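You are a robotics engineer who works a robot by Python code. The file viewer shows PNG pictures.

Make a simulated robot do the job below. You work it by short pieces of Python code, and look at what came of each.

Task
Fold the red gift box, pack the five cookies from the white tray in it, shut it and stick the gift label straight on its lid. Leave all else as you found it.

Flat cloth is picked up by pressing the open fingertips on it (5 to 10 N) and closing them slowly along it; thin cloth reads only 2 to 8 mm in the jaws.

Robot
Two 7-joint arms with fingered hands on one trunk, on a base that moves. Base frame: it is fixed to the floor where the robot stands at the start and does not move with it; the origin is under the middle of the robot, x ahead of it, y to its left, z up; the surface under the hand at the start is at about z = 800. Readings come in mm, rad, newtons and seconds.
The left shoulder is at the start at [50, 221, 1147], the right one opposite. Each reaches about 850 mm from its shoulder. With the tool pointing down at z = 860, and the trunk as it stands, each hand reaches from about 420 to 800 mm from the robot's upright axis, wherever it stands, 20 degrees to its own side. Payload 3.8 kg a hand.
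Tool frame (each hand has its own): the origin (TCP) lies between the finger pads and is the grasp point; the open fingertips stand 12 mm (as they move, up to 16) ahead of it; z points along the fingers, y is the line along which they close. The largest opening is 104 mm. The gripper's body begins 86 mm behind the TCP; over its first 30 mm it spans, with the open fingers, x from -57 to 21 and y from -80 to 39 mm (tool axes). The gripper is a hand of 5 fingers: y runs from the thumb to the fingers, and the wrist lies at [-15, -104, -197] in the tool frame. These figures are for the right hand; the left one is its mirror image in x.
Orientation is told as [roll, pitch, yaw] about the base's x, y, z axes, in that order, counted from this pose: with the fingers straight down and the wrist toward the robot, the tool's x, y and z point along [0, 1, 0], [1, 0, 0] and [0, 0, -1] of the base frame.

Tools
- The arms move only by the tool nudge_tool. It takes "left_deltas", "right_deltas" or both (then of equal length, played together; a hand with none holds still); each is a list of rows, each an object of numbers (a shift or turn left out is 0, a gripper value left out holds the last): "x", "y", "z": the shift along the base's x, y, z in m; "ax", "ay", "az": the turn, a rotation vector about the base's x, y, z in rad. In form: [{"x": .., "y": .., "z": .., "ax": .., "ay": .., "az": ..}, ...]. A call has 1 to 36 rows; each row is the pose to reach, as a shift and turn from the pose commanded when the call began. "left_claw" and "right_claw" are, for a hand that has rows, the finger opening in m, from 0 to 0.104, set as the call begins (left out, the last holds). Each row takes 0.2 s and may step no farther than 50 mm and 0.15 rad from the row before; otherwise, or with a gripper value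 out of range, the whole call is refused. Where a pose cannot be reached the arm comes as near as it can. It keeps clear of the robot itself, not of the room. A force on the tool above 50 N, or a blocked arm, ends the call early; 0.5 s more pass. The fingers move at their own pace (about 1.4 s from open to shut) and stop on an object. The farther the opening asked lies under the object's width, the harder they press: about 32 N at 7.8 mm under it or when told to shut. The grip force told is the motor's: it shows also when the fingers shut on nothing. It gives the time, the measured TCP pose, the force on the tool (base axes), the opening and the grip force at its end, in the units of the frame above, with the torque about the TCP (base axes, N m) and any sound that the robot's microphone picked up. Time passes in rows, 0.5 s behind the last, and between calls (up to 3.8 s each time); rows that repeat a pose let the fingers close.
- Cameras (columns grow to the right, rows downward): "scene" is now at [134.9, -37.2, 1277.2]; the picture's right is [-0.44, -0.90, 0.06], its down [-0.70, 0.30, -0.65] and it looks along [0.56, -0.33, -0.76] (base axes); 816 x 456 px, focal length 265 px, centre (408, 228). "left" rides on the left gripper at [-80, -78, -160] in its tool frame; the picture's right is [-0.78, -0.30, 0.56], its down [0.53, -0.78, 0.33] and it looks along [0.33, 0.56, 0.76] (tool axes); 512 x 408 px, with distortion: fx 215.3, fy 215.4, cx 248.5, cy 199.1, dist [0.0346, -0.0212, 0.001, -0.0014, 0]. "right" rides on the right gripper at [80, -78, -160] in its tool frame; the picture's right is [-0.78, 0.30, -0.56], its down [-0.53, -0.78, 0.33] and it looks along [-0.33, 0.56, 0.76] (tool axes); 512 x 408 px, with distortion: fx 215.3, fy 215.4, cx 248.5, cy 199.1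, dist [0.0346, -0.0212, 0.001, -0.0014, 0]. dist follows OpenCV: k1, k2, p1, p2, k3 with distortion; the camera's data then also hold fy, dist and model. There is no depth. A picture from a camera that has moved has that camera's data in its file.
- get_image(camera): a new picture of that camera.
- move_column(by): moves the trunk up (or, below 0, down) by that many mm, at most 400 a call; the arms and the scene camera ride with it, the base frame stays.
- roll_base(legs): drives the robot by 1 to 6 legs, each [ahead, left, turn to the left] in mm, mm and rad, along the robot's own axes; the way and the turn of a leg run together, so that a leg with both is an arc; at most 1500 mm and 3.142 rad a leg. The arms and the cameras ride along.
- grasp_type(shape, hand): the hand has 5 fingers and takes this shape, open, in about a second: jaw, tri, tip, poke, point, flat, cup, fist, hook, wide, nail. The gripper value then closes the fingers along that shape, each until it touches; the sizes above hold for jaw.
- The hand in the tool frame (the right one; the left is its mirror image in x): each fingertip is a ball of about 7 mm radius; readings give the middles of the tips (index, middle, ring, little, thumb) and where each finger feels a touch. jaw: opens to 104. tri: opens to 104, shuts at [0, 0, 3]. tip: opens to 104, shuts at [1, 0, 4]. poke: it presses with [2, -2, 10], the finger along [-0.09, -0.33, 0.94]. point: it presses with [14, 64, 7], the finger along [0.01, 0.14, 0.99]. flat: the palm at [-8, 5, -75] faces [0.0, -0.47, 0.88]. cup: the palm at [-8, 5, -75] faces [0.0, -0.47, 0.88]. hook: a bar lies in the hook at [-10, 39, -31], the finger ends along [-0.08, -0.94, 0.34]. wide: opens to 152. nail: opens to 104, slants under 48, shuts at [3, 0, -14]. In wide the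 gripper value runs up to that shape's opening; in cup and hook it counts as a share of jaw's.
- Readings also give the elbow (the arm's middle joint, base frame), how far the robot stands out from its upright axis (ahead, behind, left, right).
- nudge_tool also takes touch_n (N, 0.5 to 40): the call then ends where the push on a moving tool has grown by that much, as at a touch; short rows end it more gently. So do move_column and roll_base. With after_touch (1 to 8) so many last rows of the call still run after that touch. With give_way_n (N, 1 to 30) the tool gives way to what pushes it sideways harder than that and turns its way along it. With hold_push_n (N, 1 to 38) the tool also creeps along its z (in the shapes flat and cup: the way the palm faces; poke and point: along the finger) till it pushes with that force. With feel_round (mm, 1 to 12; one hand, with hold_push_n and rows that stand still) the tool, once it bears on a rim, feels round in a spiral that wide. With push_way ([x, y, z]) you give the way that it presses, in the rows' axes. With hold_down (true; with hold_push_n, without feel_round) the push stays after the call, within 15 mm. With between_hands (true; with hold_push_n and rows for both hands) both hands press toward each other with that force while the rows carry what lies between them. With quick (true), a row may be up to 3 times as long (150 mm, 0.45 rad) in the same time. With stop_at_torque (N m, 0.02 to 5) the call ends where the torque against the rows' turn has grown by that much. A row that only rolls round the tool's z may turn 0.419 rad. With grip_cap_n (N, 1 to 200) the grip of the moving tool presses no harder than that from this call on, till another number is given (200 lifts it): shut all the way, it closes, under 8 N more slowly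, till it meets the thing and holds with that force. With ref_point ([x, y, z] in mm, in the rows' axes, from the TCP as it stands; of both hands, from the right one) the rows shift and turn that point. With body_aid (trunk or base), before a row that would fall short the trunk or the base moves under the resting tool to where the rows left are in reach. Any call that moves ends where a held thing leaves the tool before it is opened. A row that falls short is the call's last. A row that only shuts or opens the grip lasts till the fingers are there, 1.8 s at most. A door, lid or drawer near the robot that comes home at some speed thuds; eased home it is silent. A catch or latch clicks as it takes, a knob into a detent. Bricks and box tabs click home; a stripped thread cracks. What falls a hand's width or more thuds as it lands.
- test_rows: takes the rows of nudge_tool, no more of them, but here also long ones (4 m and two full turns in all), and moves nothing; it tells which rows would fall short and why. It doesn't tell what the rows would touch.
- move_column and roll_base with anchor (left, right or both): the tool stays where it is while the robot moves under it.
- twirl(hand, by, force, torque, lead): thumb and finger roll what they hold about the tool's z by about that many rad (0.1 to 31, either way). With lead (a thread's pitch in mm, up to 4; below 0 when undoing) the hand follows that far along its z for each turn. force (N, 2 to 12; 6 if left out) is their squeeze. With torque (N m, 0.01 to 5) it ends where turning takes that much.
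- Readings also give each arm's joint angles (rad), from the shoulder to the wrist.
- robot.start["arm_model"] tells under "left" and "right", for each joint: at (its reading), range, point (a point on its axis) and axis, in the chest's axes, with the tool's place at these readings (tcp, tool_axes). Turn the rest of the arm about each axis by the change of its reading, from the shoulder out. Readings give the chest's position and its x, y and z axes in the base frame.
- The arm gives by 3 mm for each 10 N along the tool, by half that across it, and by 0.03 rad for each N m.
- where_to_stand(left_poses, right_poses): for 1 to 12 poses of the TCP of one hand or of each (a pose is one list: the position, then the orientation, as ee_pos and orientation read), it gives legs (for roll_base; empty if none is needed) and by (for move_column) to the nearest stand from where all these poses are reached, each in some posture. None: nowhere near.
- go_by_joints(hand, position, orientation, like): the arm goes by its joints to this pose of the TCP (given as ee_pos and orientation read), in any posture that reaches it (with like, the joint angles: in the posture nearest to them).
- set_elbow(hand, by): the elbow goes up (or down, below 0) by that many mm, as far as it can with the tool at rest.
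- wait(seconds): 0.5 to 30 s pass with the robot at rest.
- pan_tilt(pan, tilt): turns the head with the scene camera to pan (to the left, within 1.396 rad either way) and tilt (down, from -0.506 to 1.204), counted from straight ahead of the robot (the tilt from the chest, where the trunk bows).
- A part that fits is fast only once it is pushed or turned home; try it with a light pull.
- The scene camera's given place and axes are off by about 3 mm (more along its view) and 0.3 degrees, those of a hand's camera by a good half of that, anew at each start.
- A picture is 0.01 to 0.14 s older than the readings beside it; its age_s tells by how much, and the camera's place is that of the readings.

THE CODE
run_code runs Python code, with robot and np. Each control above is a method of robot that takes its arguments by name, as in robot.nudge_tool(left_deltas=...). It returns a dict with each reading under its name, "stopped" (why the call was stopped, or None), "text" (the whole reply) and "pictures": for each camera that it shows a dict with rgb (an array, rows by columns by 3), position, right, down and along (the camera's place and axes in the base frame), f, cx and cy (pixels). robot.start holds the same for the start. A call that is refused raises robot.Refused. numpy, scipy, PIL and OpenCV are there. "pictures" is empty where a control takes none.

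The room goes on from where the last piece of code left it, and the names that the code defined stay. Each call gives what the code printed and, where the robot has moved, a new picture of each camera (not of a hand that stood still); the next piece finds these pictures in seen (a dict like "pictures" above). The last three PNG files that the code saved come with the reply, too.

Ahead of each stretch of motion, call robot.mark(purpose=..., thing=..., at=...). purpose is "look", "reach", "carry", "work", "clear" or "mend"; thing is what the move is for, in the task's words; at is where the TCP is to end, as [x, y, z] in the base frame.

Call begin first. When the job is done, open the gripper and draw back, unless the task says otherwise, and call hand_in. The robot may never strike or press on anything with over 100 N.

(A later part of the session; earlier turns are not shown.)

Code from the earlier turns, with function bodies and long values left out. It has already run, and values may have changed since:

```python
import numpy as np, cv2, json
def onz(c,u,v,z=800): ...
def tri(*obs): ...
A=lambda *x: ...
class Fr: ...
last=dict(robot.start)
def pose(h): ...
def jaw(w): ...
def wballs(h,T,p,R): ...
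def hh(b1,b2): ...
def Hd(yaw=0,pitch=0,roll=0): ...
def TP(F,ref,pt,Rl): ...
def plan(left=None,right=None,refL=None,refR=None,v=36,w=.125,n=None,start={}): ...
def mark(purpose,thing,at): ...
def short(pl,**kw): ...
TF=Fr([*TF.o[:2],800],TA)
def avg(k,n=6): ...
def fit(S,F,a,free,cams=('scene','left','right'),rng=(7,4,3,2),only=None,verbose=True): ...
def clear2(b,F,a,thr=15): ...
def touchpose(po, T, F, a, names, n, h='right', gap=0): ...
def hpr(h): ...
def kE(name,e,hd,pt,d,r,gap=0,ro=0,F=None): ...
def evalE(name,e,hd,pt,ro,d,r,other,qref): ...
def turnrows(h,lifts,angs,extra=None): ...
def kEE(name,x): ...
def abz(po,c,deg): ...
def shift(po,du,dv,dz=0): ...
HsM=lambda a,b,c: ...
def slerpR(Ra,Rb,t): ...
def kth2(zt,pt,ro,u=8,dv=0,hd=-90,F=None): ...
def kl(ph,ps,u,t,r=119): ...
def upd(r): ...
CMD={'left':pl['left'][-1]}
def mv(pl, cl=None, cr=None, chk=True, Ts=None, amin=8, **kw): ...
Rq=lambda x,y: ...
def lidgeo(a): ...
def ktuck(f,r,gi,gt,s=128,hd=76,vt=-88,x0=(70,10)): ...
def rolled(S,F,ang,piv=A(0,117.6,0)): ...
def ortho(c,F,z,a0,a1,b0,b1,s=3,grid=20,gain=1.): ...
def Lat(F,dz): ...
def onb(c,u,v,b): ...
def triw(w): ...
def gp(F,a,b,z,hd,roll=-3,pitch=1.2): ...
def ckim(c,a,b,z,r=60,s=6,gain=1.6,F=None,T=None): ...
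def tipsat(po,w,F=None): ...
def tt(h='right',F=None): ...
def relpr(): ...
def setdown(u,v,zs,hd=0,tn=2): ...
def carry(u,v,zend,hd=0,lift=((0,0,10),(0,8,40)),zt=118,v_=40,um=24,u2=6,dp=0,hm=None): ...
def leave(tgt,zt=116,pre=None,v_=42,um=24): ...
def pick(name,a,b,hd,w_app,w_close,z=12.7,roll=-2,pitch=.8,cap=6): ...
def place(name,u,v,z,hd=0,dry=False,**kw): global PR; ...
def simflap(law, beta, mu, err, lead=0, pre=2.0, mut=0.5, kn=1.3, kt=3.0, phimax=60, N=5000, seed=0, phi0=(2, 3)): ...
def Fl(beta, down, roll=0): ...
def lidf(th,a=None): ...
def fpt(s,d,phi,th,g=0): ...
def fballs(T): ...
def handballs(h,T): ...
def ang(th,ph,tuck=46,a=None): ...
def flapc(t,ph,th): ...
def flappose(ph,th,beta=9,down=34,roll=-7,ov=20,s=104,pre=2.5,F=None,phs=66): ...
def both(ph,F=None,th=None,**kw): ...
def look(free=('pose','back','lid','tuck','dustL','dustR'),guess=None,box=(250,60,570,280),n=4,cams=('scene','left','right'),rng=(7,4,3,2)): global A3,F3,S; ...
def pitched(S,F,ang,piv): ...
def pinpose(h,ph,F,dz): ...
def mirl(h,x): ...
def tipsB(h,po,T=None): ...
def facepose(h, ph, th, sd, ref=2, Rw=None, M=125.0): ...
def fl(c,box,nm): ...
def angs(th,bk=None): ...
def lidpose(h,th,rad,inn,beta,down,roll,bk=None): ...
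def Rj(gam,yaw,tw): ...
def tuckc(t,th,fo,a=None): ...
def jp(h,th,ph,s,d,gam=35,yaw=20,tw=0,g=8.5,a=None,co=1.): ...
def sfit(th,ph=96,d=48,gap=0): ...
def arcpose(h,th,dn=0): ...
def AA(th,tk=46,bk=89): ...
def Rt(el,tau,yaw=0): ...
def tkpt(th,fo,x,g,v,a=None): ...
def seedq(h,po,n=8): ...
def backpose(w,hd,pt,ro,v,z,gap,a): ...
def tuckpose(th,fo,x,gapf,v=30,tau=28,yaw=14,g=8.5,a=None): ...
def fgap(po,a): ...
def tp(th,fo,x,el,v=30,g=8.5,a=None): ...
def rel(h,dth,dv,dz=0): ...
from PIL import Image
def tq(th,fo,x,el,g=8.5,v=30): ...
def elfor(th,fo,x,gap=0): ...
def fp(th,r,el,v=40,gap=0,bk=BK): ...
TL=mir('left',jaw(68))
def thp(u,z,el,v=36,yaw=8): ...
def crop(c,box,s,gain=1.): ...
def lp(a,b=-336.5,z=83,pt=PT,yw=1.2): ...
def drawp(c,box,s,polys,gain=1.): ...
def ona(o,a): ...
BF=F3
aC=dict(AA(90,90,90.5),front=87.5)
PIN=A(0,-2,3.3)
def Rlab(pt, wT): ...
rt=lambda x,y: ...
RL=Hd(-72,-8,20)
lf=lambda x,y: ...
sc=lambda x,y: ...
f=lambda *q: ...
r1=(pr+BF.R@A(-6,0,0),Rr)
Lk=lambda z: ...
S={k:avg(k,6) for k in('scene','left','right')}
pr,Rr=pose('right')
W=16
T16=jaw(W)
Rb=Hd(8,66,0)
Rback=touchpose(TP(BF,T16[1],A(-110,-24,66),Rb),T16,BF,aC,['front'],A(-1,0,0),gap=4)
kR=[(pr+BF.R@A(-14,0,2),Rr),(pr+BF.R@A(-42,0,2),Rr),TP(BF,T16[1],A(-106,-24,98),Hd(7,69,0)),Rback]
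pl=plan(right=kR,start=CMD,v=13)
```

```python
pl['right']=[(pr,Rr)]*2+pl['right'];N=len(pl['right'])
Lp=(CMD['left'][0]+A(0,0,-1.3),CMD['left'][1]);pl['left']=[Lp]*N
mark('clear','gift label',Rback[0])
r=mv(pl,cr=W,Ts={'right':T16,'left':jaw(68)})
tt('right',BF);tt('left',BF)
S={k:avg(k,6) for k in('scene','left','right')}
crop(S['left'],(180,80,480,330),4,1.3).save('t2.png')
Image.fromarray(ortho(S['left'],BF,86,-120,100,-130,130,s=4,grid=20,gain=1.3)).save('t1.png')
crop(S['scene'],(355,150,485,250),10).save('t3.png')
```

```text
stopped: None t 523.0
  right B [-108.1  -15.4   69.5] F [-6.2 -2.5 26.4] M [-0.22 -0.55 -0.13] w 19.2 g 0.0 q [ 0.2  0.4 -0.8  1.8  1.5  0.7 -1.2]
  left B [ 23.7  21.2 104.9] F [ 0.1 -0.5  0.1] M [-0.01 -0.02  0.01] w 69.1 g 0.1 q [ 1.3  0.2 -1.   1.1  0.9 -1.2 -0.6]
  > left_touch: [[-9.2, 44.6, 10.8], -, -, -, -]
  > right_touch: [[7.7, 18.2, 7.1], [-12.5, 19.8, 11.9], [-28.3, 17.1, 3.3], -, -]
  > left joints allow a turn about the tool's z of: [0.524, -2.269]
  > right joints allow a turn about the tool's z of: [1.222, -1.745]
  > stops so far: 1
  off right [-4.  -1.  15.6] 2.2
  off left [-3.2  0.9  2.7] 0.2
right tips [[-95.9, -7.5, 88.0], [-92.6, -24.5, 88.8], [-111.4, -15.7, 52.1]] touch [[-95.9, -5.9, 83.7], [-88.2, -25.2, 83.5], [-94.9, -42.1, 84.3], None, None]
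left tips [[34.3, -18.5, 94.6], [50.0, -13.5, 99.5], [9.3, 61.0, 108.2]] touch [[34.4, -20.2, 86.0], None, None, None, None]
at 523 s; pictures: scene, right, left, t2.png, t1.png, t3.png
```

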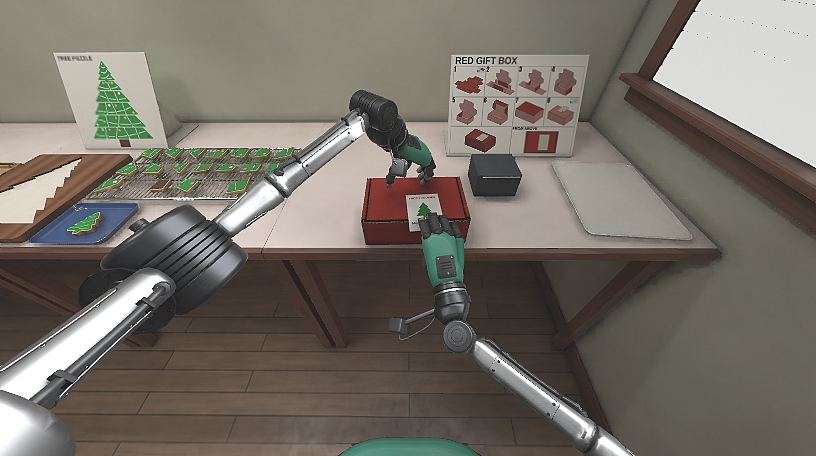

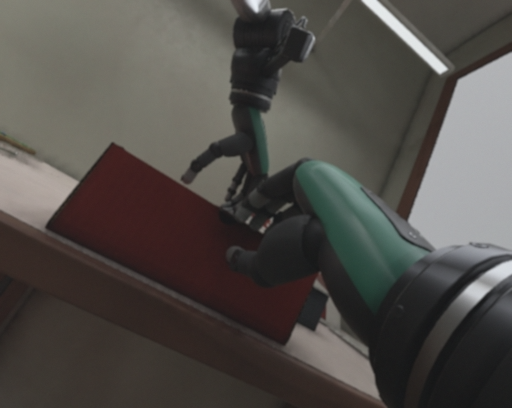

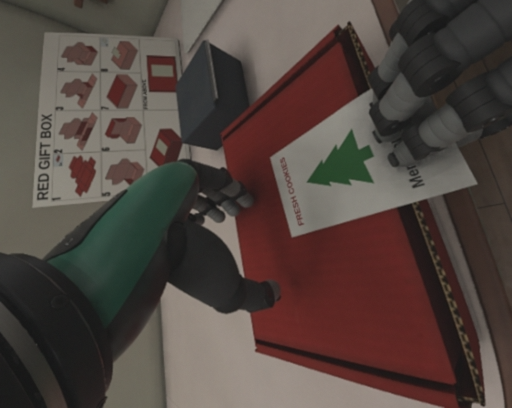

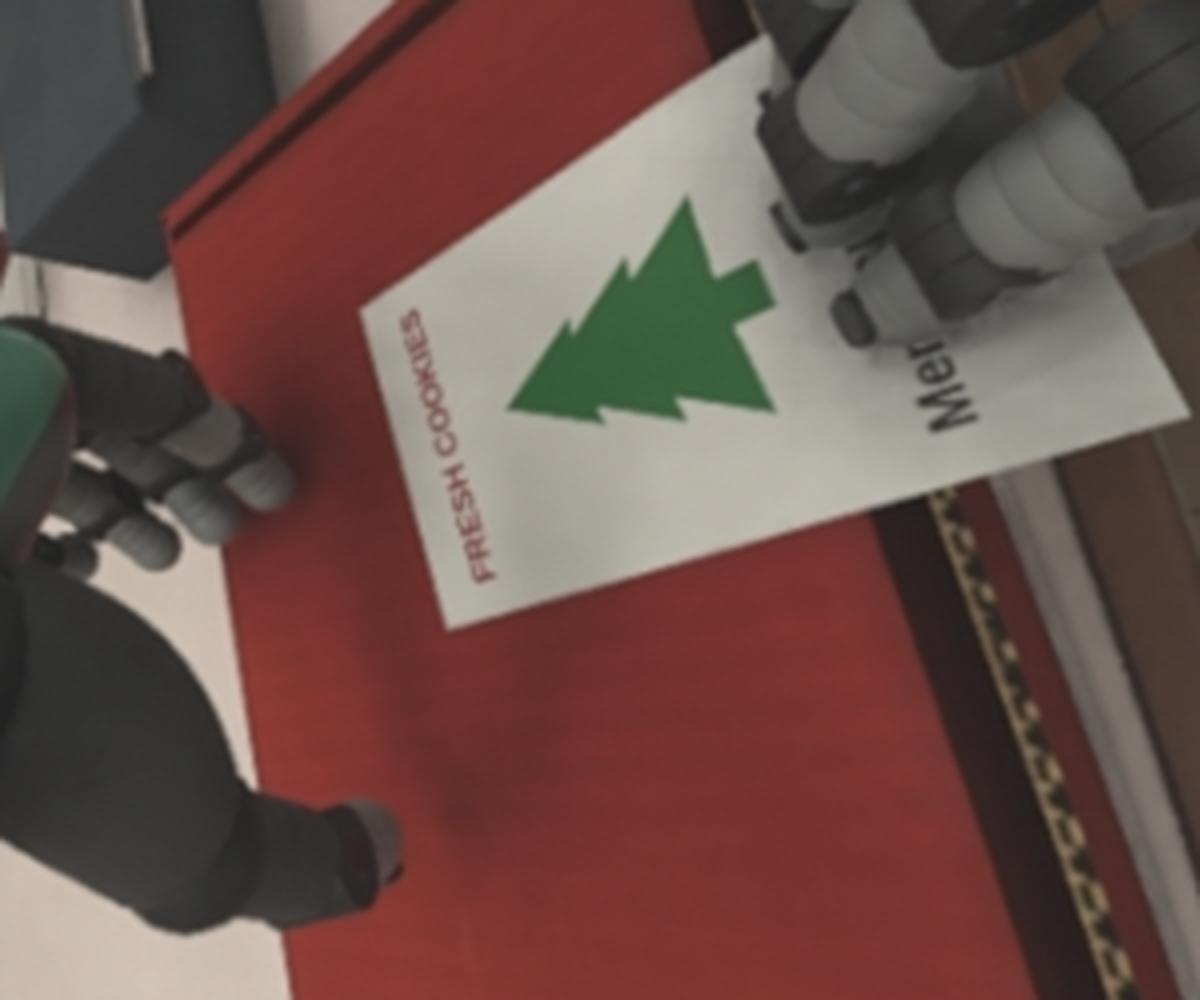

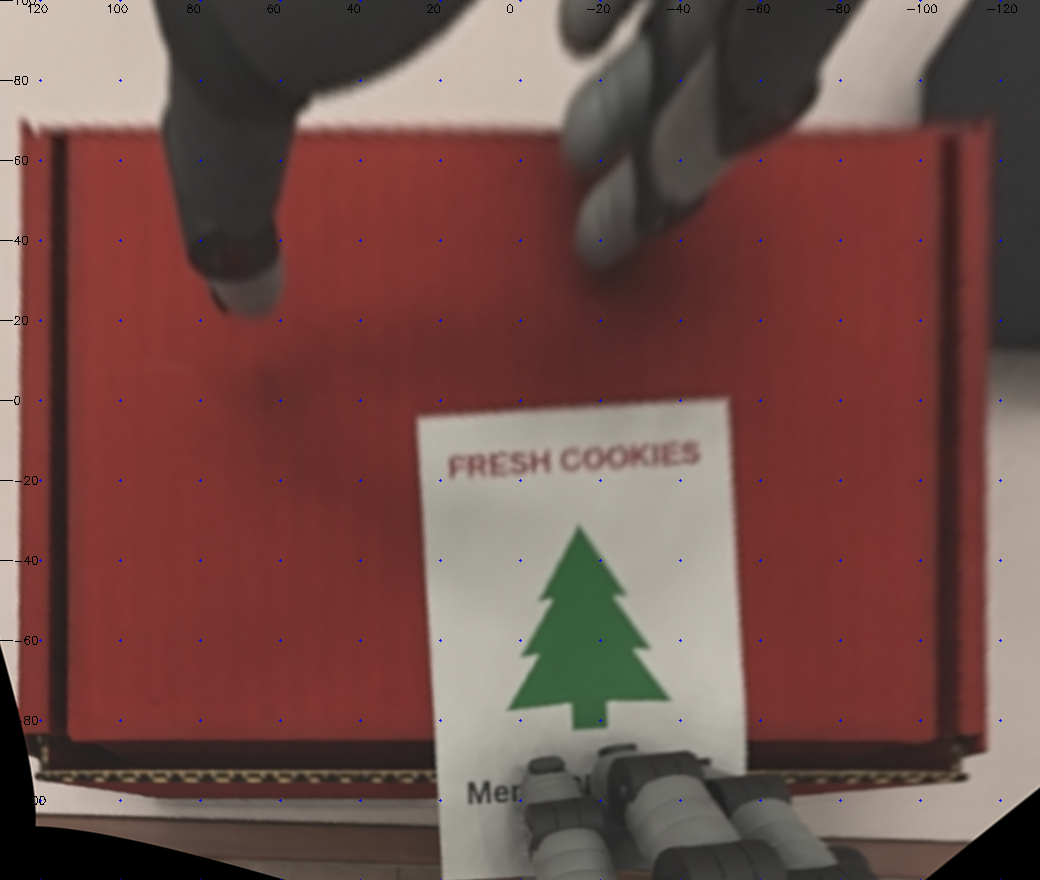

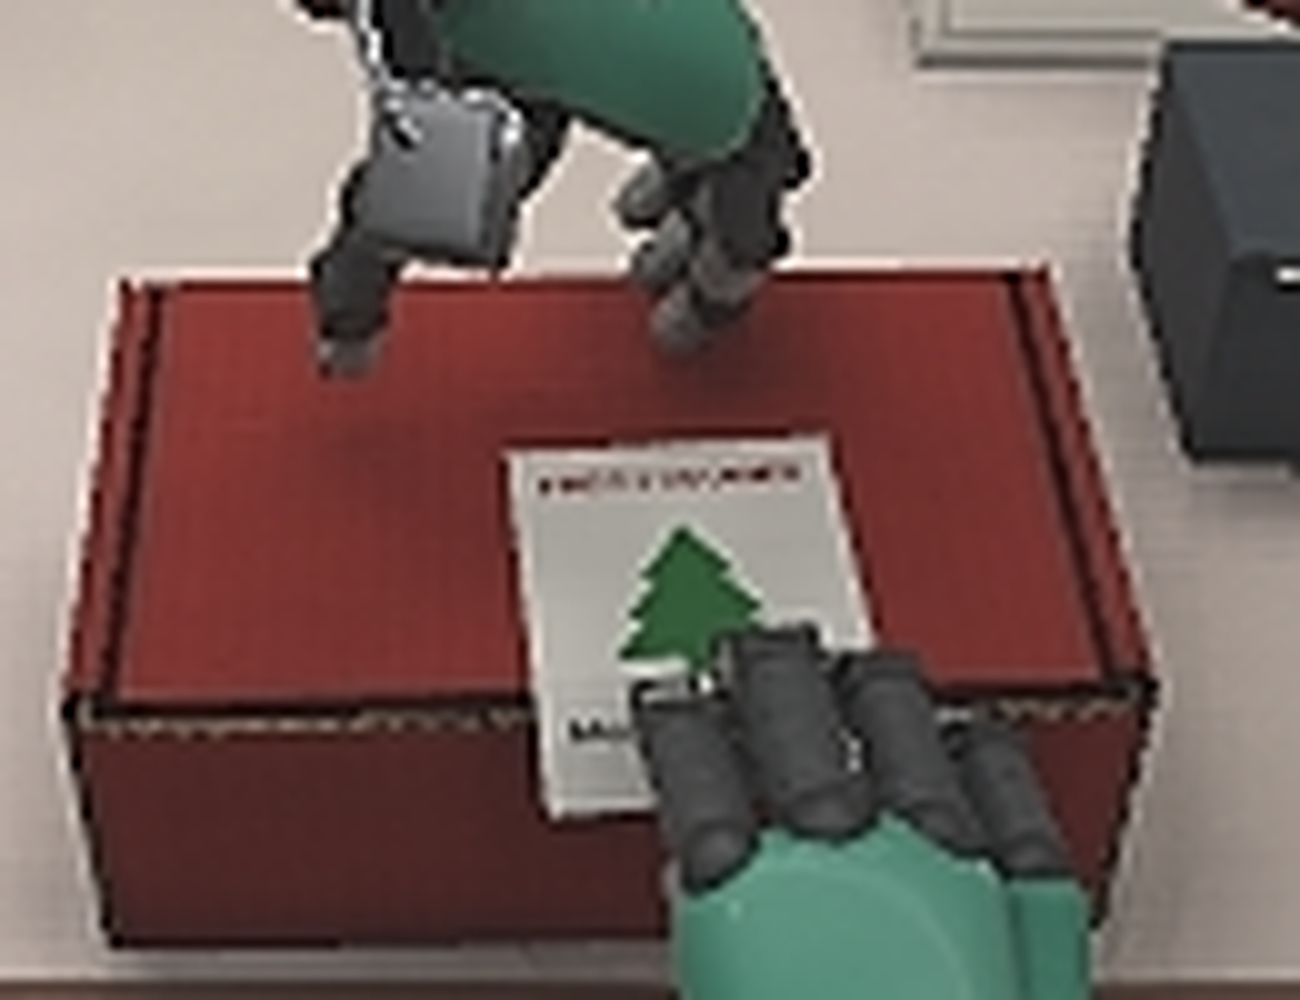

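```python
pc,Rc=CMD['right']
k0=(pc+BF.R@A(-3,-1,12),Rc);k1=(pc+BF.R@A(-3,-1,23),Rc)
k2=TP(BF,PIN,A(-108,-19,85),Hd(7.5,72,0))
print(BF.l(k1[0]+k1[1]@PIN),BF.l(k1[0]+k1[1]@T16[4]))
pl=plan(right=[k0,k1,k2],start=CMD,v=7,w=.05)
mark('mend','gift label',k2[0])
r=mv(pl,chk=False)
tt('right',BF);tt('left',BF)
S={k:avg(k,6) for k in('scene','left','right')}
crop(S['right'],(150,160,330,320),6,1.8).save('t2.png')
Image.fromarray(ortho(S['left'],BF,86,-135,90,-130,130,s=4,grid=20,gain=1.3)).save('t1.png')
crop(S['scene'],(355,160,485,260),10).save('t3.png')
```

```text
[-104.96126366  -15.15836551   73.75444287] [-111.01073415  -16.00856314   61.14940232]
stopped: None t 525.0
  right B [-111.6  -18.5   88. ] F [ 0.9 -0.6 -0.5] M [-0.   -0.02 -0.02] w 14.2 g 0.0 q [ 0.2  0.5 -0.8  1.8  1.4  0.8 -1.2]
  > left_touch: [[-10.1, 45.2, 11.6], -, -, -, -]
  > right joints allow a turn about the tool's z of: [1.396, -1.92]
  > stops so far: 1
right tips [[-103.5, -12.5, 100.5], [-101.2, -28.5, 101.6], [-114.5, -17.8, 71.7]] touch [None, None, None, None, None]
left tips [[36.8, -19.7, 93.1], [52.2, -14.1, 97.9], [11.5, 60.5, 106.5]] touch [[36.2, -21.5, 83.4], None, None, None, None]
at 525 s; pictures: scene, right, left, t2.png, t1.png, t3.png
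```

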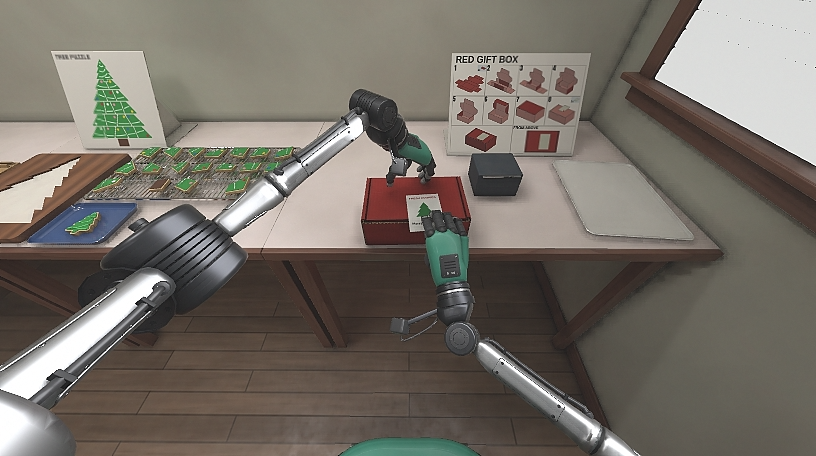

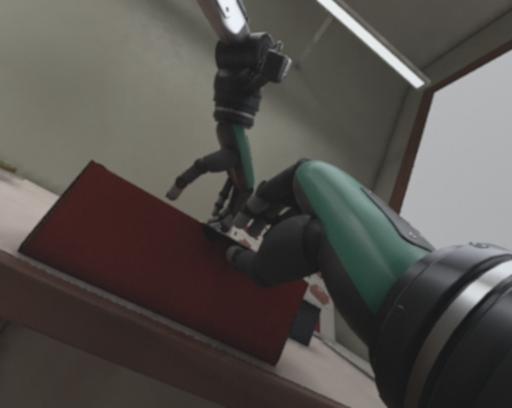

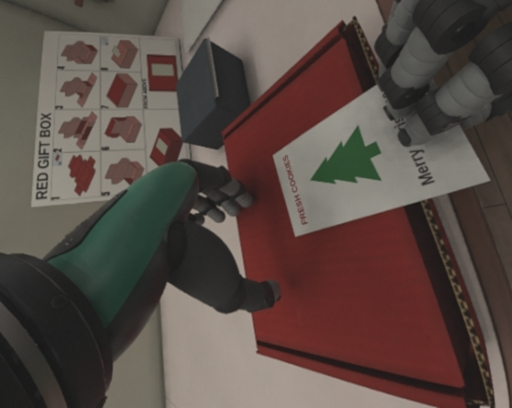

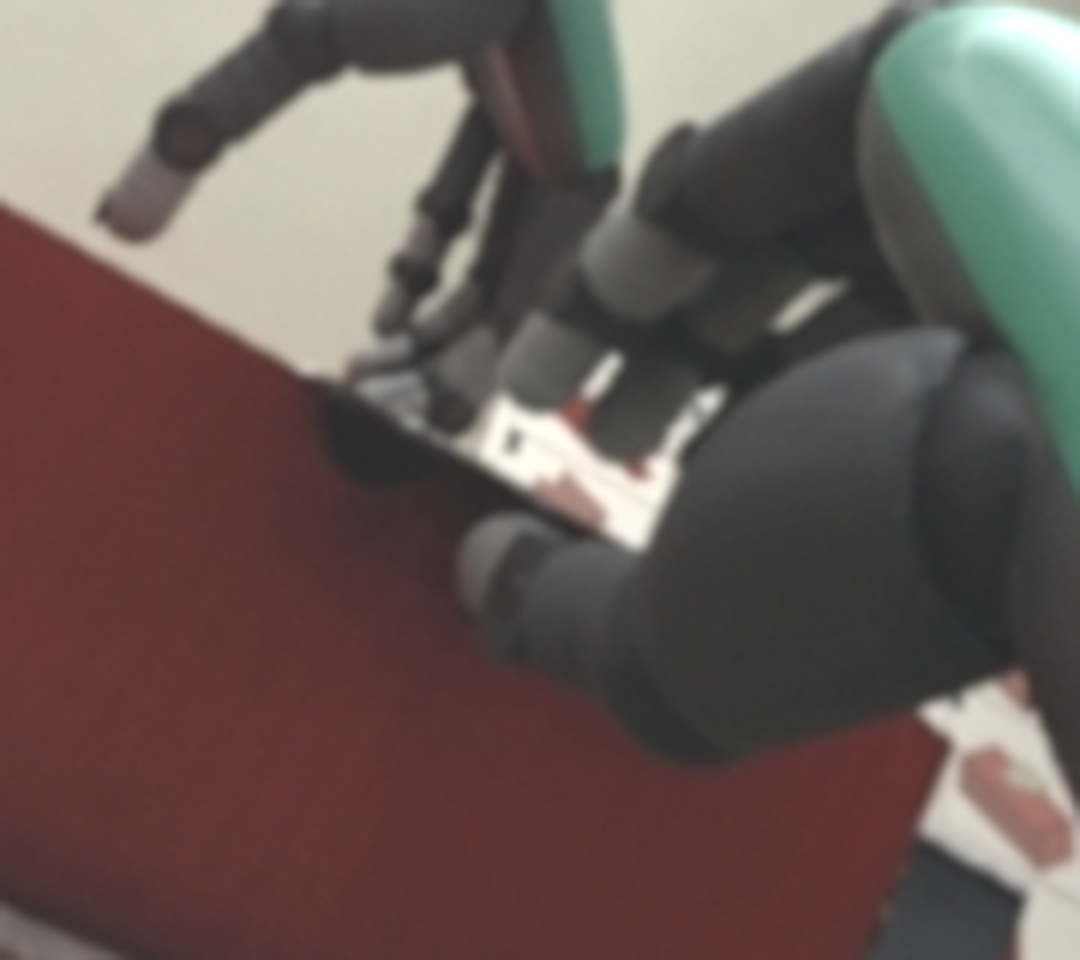

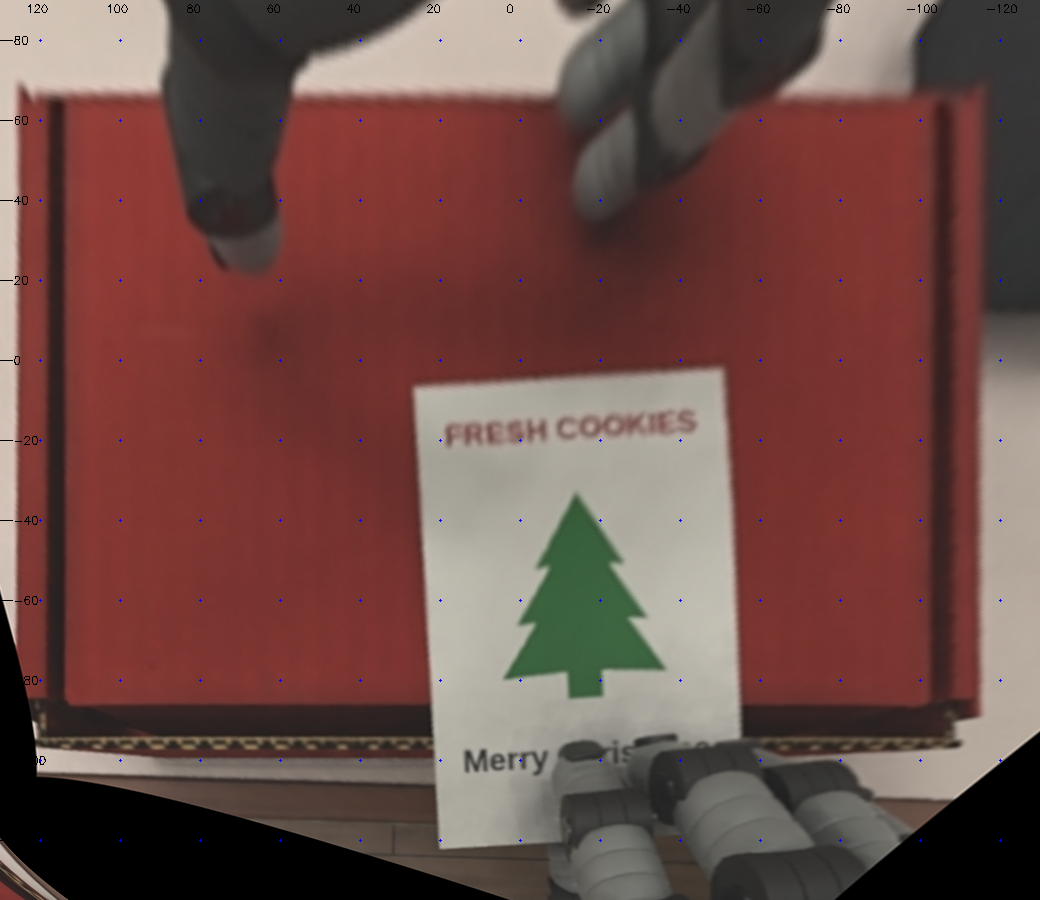

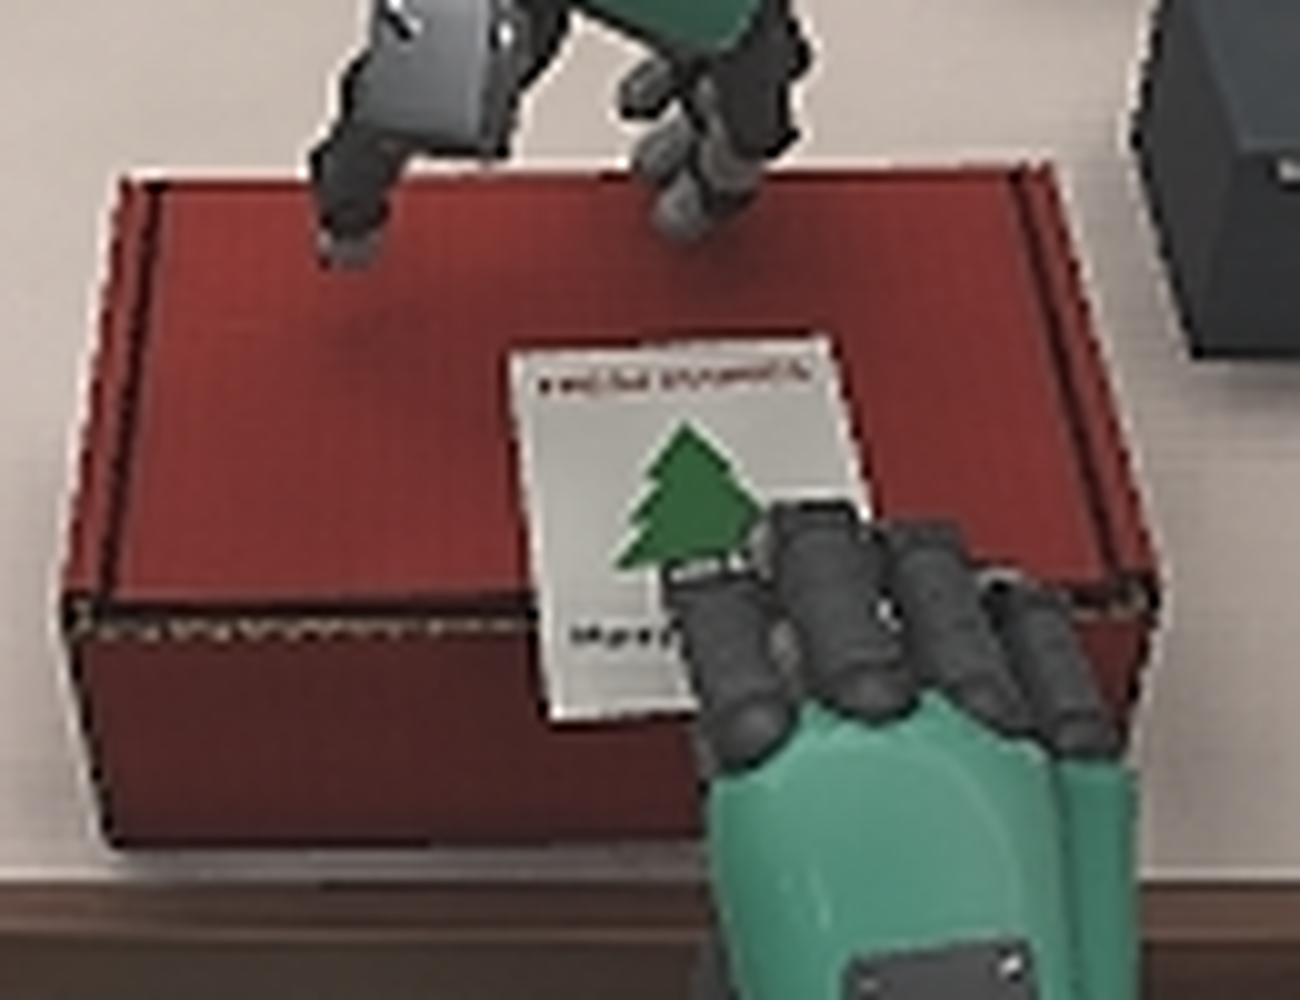

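```python
g0=TP(BF,PIN,A(-111,-18,83.5),Hd(7.5,72,0))
pl={'right':[g0]*4}
mark('mend','gift label',g0[0])
r=mv(pl,cr=0.3,chk=False,grip_cap_n=5)
tt('right',BF);tt('left',BF);print(last['left_ft_force'])
S={k:avg(k,4) for k in('scene','left','right')}
crop(S['right'],(170,185,310,295),8,2).save('t2.png')
Image.fromarray(ortho(S['left'],BF,86,-135,90,-130,130,s=4,grid=20,gain=1.3)).save('t1.png')
```

```text
stopped: None t 526.3
  right B [-113.5  -18.3   87.9] F [0.8 1.4 0.9] M [-0.09 -0.01 -0.05] w 0.0 g 4.8 q [ 0.2  0.4 -0.8  1.8  1.4  0.8 -1.2]
  > left_mean force: [-0.01, 0.91, 3.42]
  > left_touch: [[-10.4, 45.1, 12.1], -, -, -, -]
  > right_mean force: [0.01, 0.26, 0.22]
  > right_touch: [[6.8, 1.3, 4.4], [-11.1, 0.0, 4.4], [-28.2, -0.4, 3.2], -, [0.3, -1.0, 0.7]]
  > right joints allow a turn about the tool's z of: [1.396, -1.92]
  > stops so far: 1
right tips [[-109.7, -12.2, 92.6], [-107.7, -27.8, 93.2], [-112.8, -17.9, 80.8]] touch [[-109.9, -11.0, 87.7], [-107.9, -28.8, 86.6], [-106.9, -45.9, 86.7], None, [-113.2, -18.0, 86.7]]
left tips [[35.1, -18.9, 94.3], [50.3, -13.6, 99.8], [9.7, 61.0, 108.2]] touch [[34.2, -20.9, 84.7], None, None, None, None]
[0.5, 0.6, 3.9]
at 526 s; pictures: scene, right, t2.png, t1.png
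```

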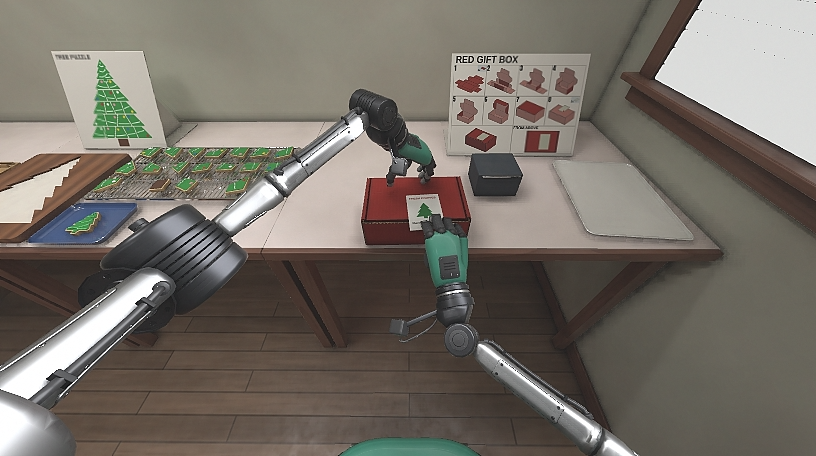

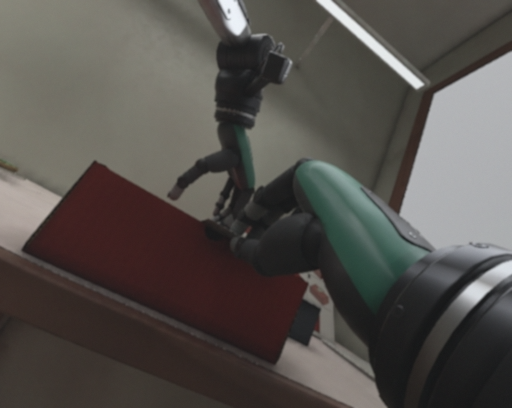

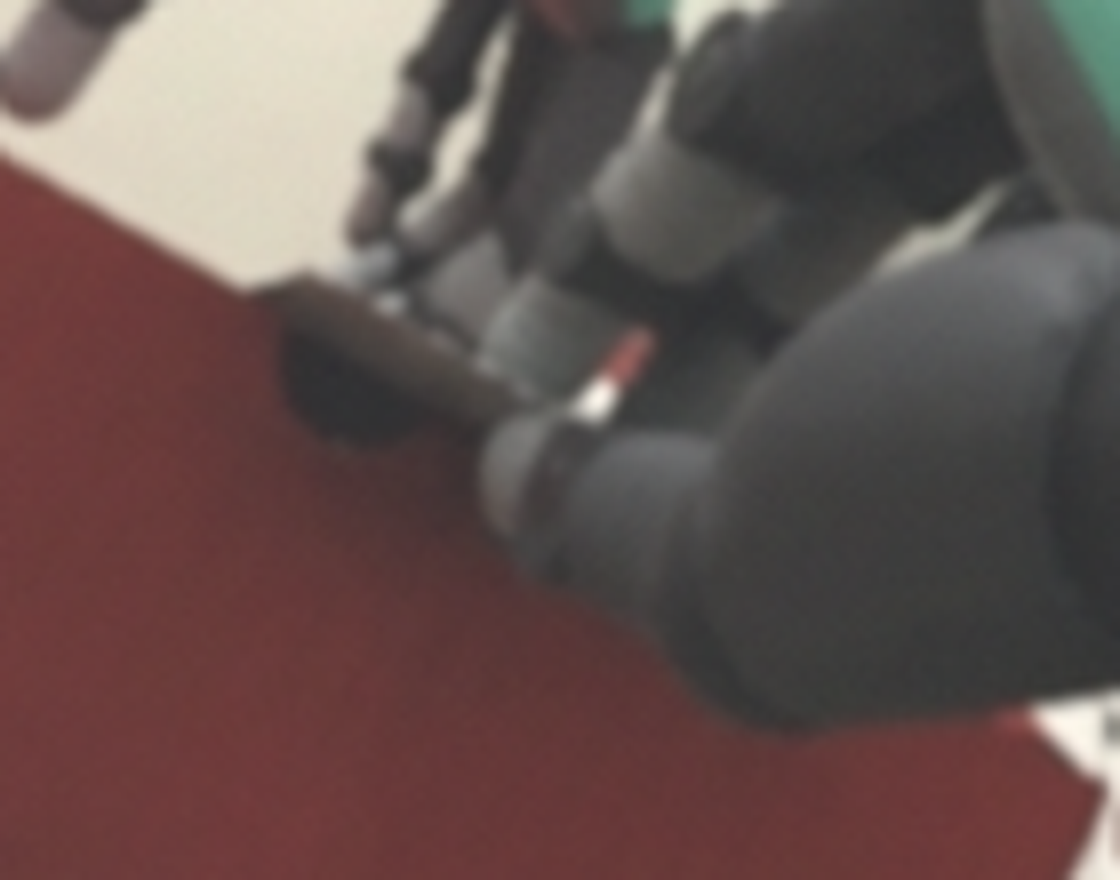

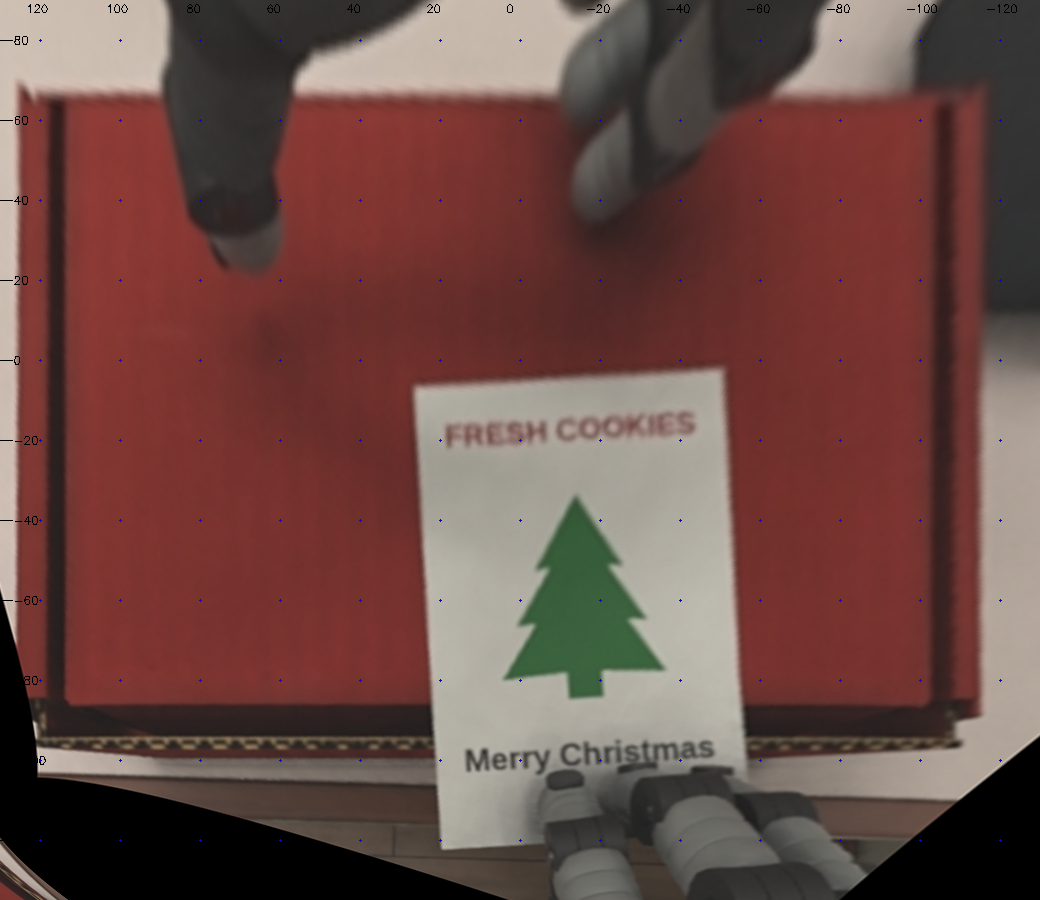

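```python
pr,Rr=pose('right');CMD['right']=(pr,Rr)
kR=[(pr+BF.R@A(2,0,10),Rr),(pr+BF.R@A(9,0,29),Rr)]
pl=plan(right=kR,start=CMD,v=5)
mark('mend','gift label',kR[-1][0])
r=mv(pl,chk=False,touch_n=4)
tt('right',BF);tt('left',BF);print(last['left_ft_force'])
S={k:avg(k,4) for k in('scene','left','right')}
crop(S['right'],(130,170,330,330),6,1.8).save('t2.png')
Image.fromarray(ortho(S['left'],BF,86,-135,90,-130,130,s=4,grid=20,gain=1.3)).save('t1.png')
crop(S['scene'],(355,160,485,260),10).save('t3.png')
```

```text
stopped: None t 528.6
  right B [-104.2  -19.   115.3] F [-0.2  0.5 -0.7] M [-0.03 -0.01  0.01] w 0.0 g 4.9 q [ 0.2  0.4 -0.8  1.9  1.5  0.7 -1.3]
  > left_touch: [[-10.1, 45.0, 10.6], -, -, -, -]
  > right_touch: [[6.5, 0.9, 4.4], [-11.1, 1.7, 4.0], -, -, [-0.5, 1.1, 1.2]]
  > right joints allow a turn about the tool's z of: [1.222, -1.571]
  > stops so far: 1
  off right [ 0.3 -0.7 -1.6] 0.2
right tips [[-99.6, -13.7, 120.7], [-97.4, -29.8, 120.4], [-103.6, -19.0, 110.5]] touch [[-100.6, -11.9, 114.8], [-98.4, -29.4, 115.7], None, None, [-102.7, -19.3, 116.0]]
left tips [[35.4, -19.7, 94.0], [50.5, -14.0, 99.7], [9.8, 60.6, 108.1]] touch [[34.2, -21.4, 86.1], None, None, None, None]
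[-0.5, -0.1, 3.2]
at 529 s; pictures: scene, right, t2.png, t1.png, t3.png
```

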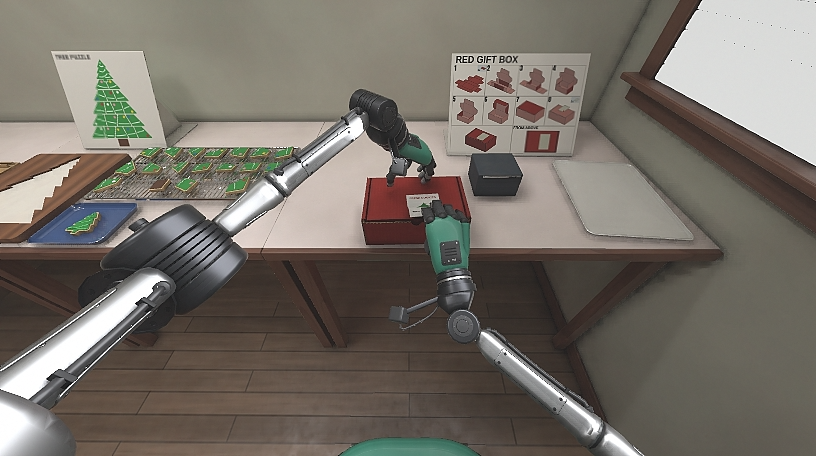

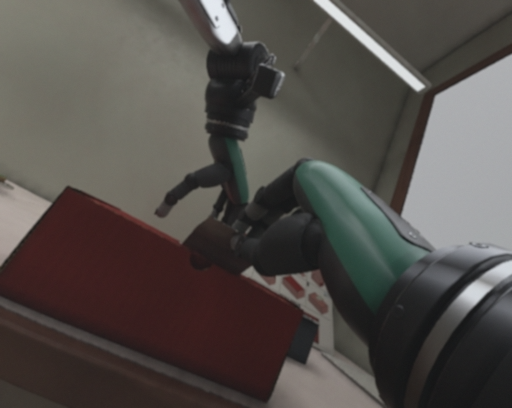

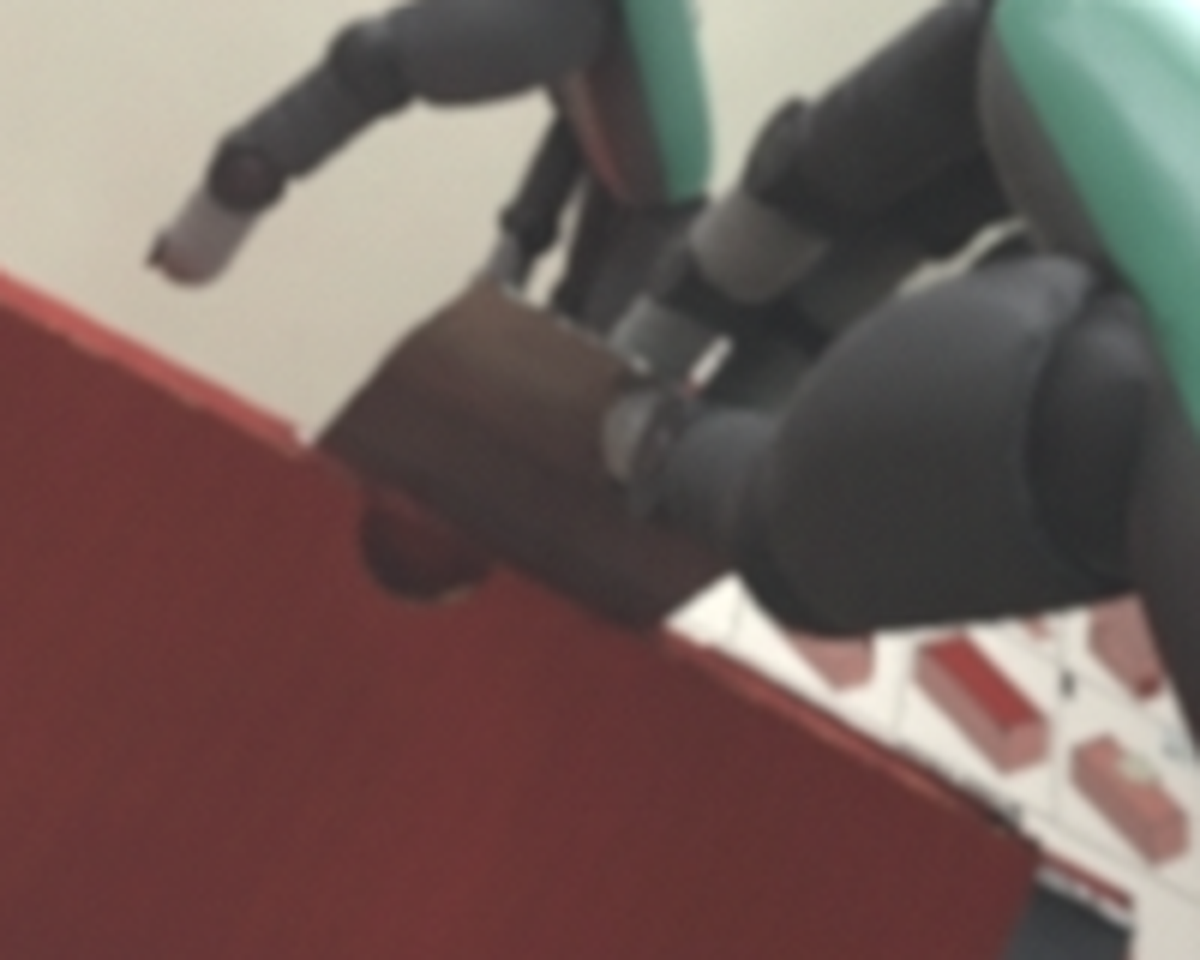

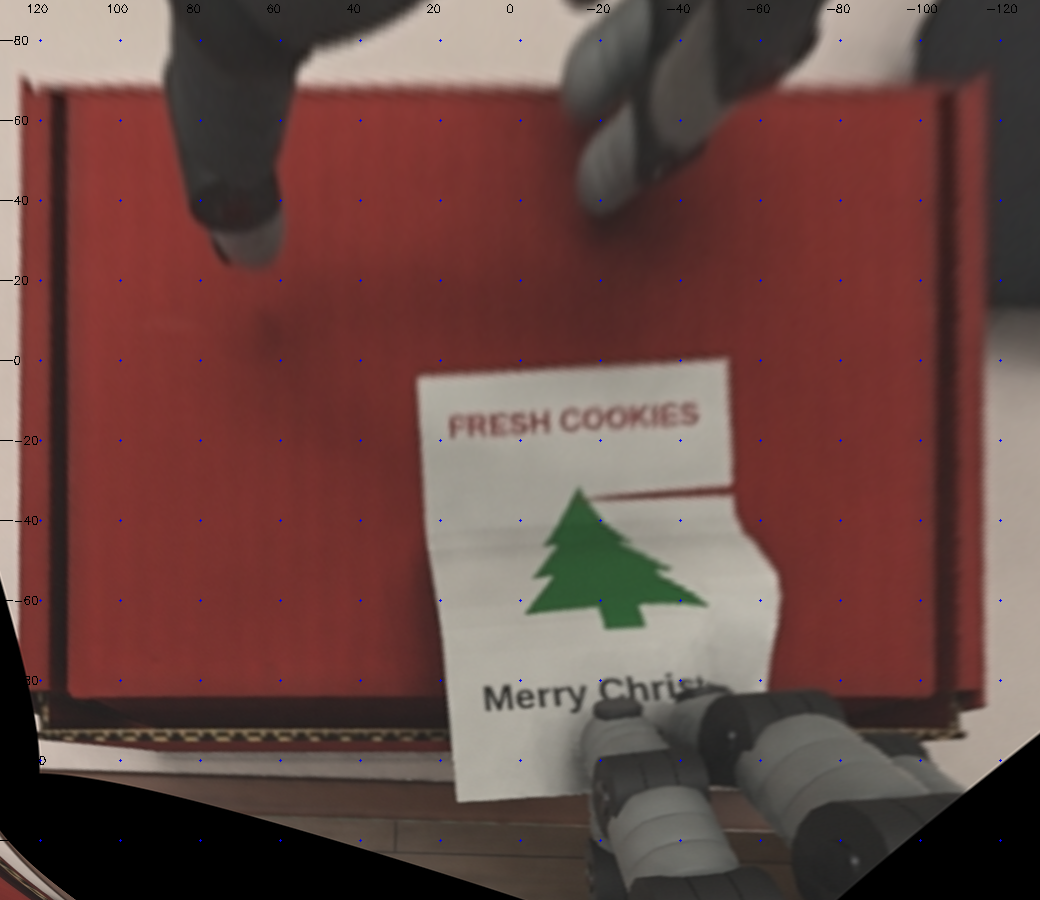

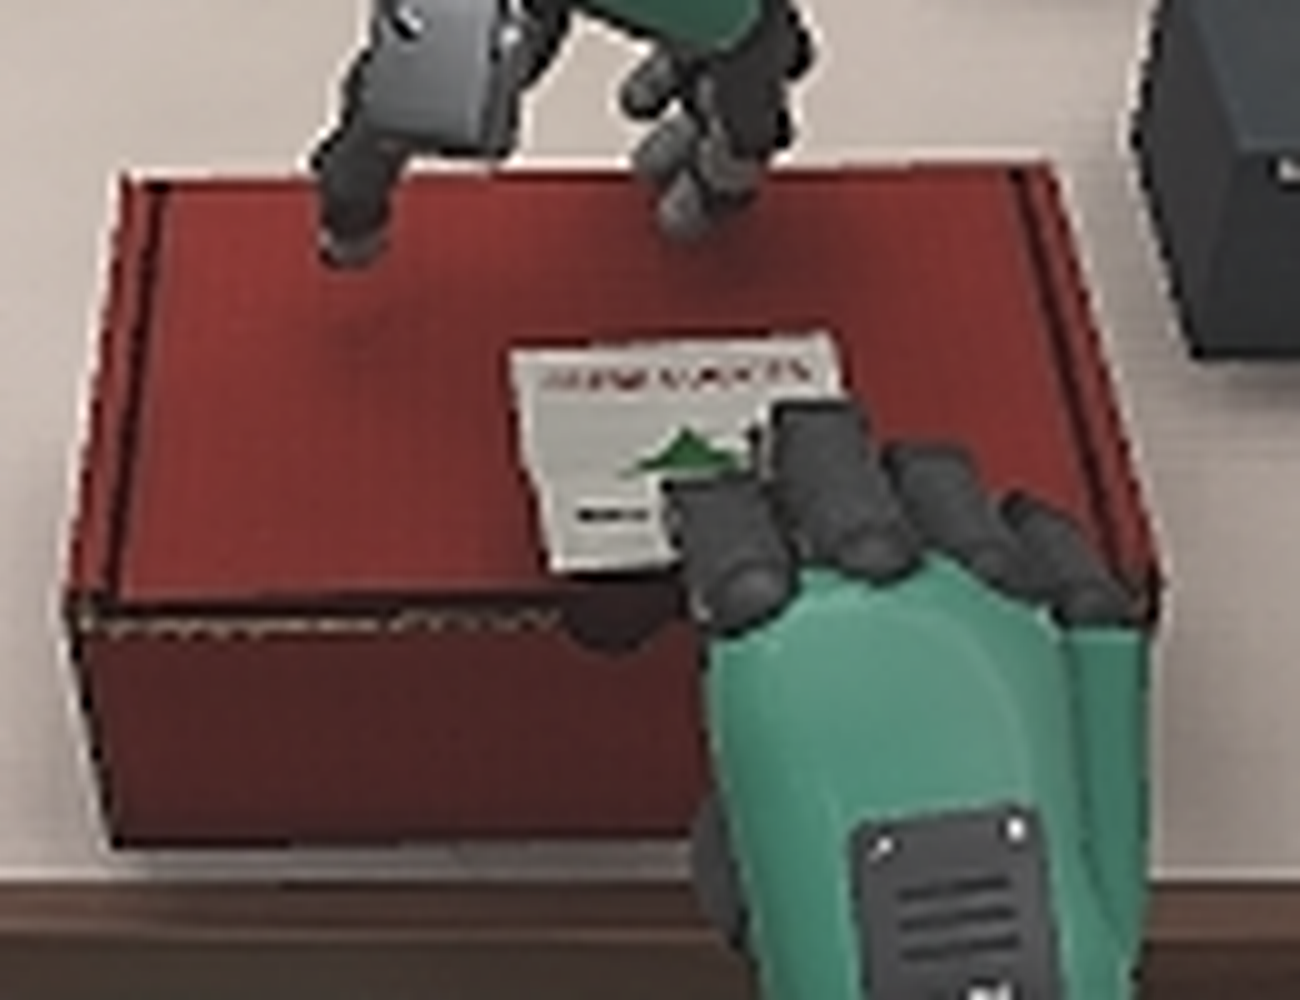

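```python
pr,Rr=pose('right');CMD['right']=(pr,Rr);Rn=BF.R.T@Rr
print(TF.l(np.array(S['left']['position'])),BF.l(np.array(S['left']['position'])))
bl=wballs('left',jaw(68),*pose('left'))
for u,z in [(-95,130),(-88,145),(-80,158),(-74,168),(-70,176)]:
    po=TP(BF,PIN,A(u,-18.5,z),Rn);print(u,z,hh(bl,wballs('right',jaw(0),*po)),round(np.hypot(u+3,z-86),1))
F3,A3=fit(S,Fr(BF.w(A(-9,4,0)),BF.deg),dict(AA(90,90,90.5),dustL=88,dustR=88,front=86),['pose','lid','front','back'],('scene','left','right'),(4,3,2,1.5));print(BF.l(F3.o),F3.deg-BF.deg)
```

```text
[-21.76504169 -83.91414318 236.9       ] [-117.45112225   32.46371019  236.4       ]
-95 130 (52, 'cam', 'palm') 102.0
-88 145 (41, 'cam', 'palm') 103.5
-80 158 (31, 'cam', 'palm') 105.4
-74 168 (25, 'cam', 'palm') 108.5
-70 176 (22, 'cam', 'palm') 112.2
fit: table [  87.7 -108.4    0.5] yaw 1.64 {'lid': '87.4±0.2', 'front': '89.2±0.5', 'back': '91.3±0.2'} {'scene': 182, 'left': 171, 'right': 23} med 0.46
[-8.64062936  5.07198055  0.        ] 0.13607127972227673
at 529 s; pictures: none, as the robot has not moved
```

```python
kR=[TP(BF,PIN,A(u,-18.5,z),Rn) for u,z in [(-93,132),(-86,147),(-79,160),(-74,169)]]
pl=plan(right=kR,start=CMD,v=7)
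mark('mend','gift label',kR[-1][0])
r=mv(pl,touch_n=4)
tt('right',BF);tt('left',BF);print(last['left_ft_force'])
S={k:avg(k,6) for k in('scene','left','right')}
crop(S['right'],(130,170,330,330),6,1.8).save('t2.png')
crop(S['left'],(200,0,512,300),4,1.5).save('t1.png')
crop(S['scene'],(355,150,485,250),10).save('t3.png')
```

```text
stopped: stopped in row 6 (right hand): the force on the tool changed by as much as was asked; the commanded pose now lies on the row's line, as far along as the tool got t 530.6
  right B [-93.4 -18.2 138.5] F [ 0.6  0.6 -0.3] M [ 0.02 -0.    0.02] w 0.0 g 5.3 q [ 0.2  0.4 -0.8  1.9  1.6  0.7 -1.4]
  > left_touch: [[-10.1, 43.9, 12.0], -, -, -, -]
  > right_touch: [[6.3, 1.1, 2.3], [-11.3, 0.5, 1.9], -, -, [-1.0, 0.1, 3.9]]
  > right joints allow a turn about the tool's z of: [1.222, -1.571]
  > stops so far: 1
  > stopped in row 6 (right hand): the force on the tool changed by as much as was asked; the commanded pose now lies on the row's line, as far along as the tool got
  off right [-16.9   0.7 -33.4] 0.1
right tips [[-87.9, -12.2, 143.5], [-86.4, -28.0, 143.4], [-93.1, -19.0, 132.2]] touch [[-91.7, -11.6, 138.8], [-90.0, -29.1, 138.4], None, None, [-89.6, -18.7, 137.4]]
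left tips [[35.1, -19.9, 94.8], [51.6, -15.5, 100.2], [11.3, 59.3, 108.4]] touch [[35.2, -21.6, 85.5], None, None, None, None]
[-0.6, 0.9, 1.9]
at 531 s; pictures: scene, right, t2.png, t1.png, t3.png
```

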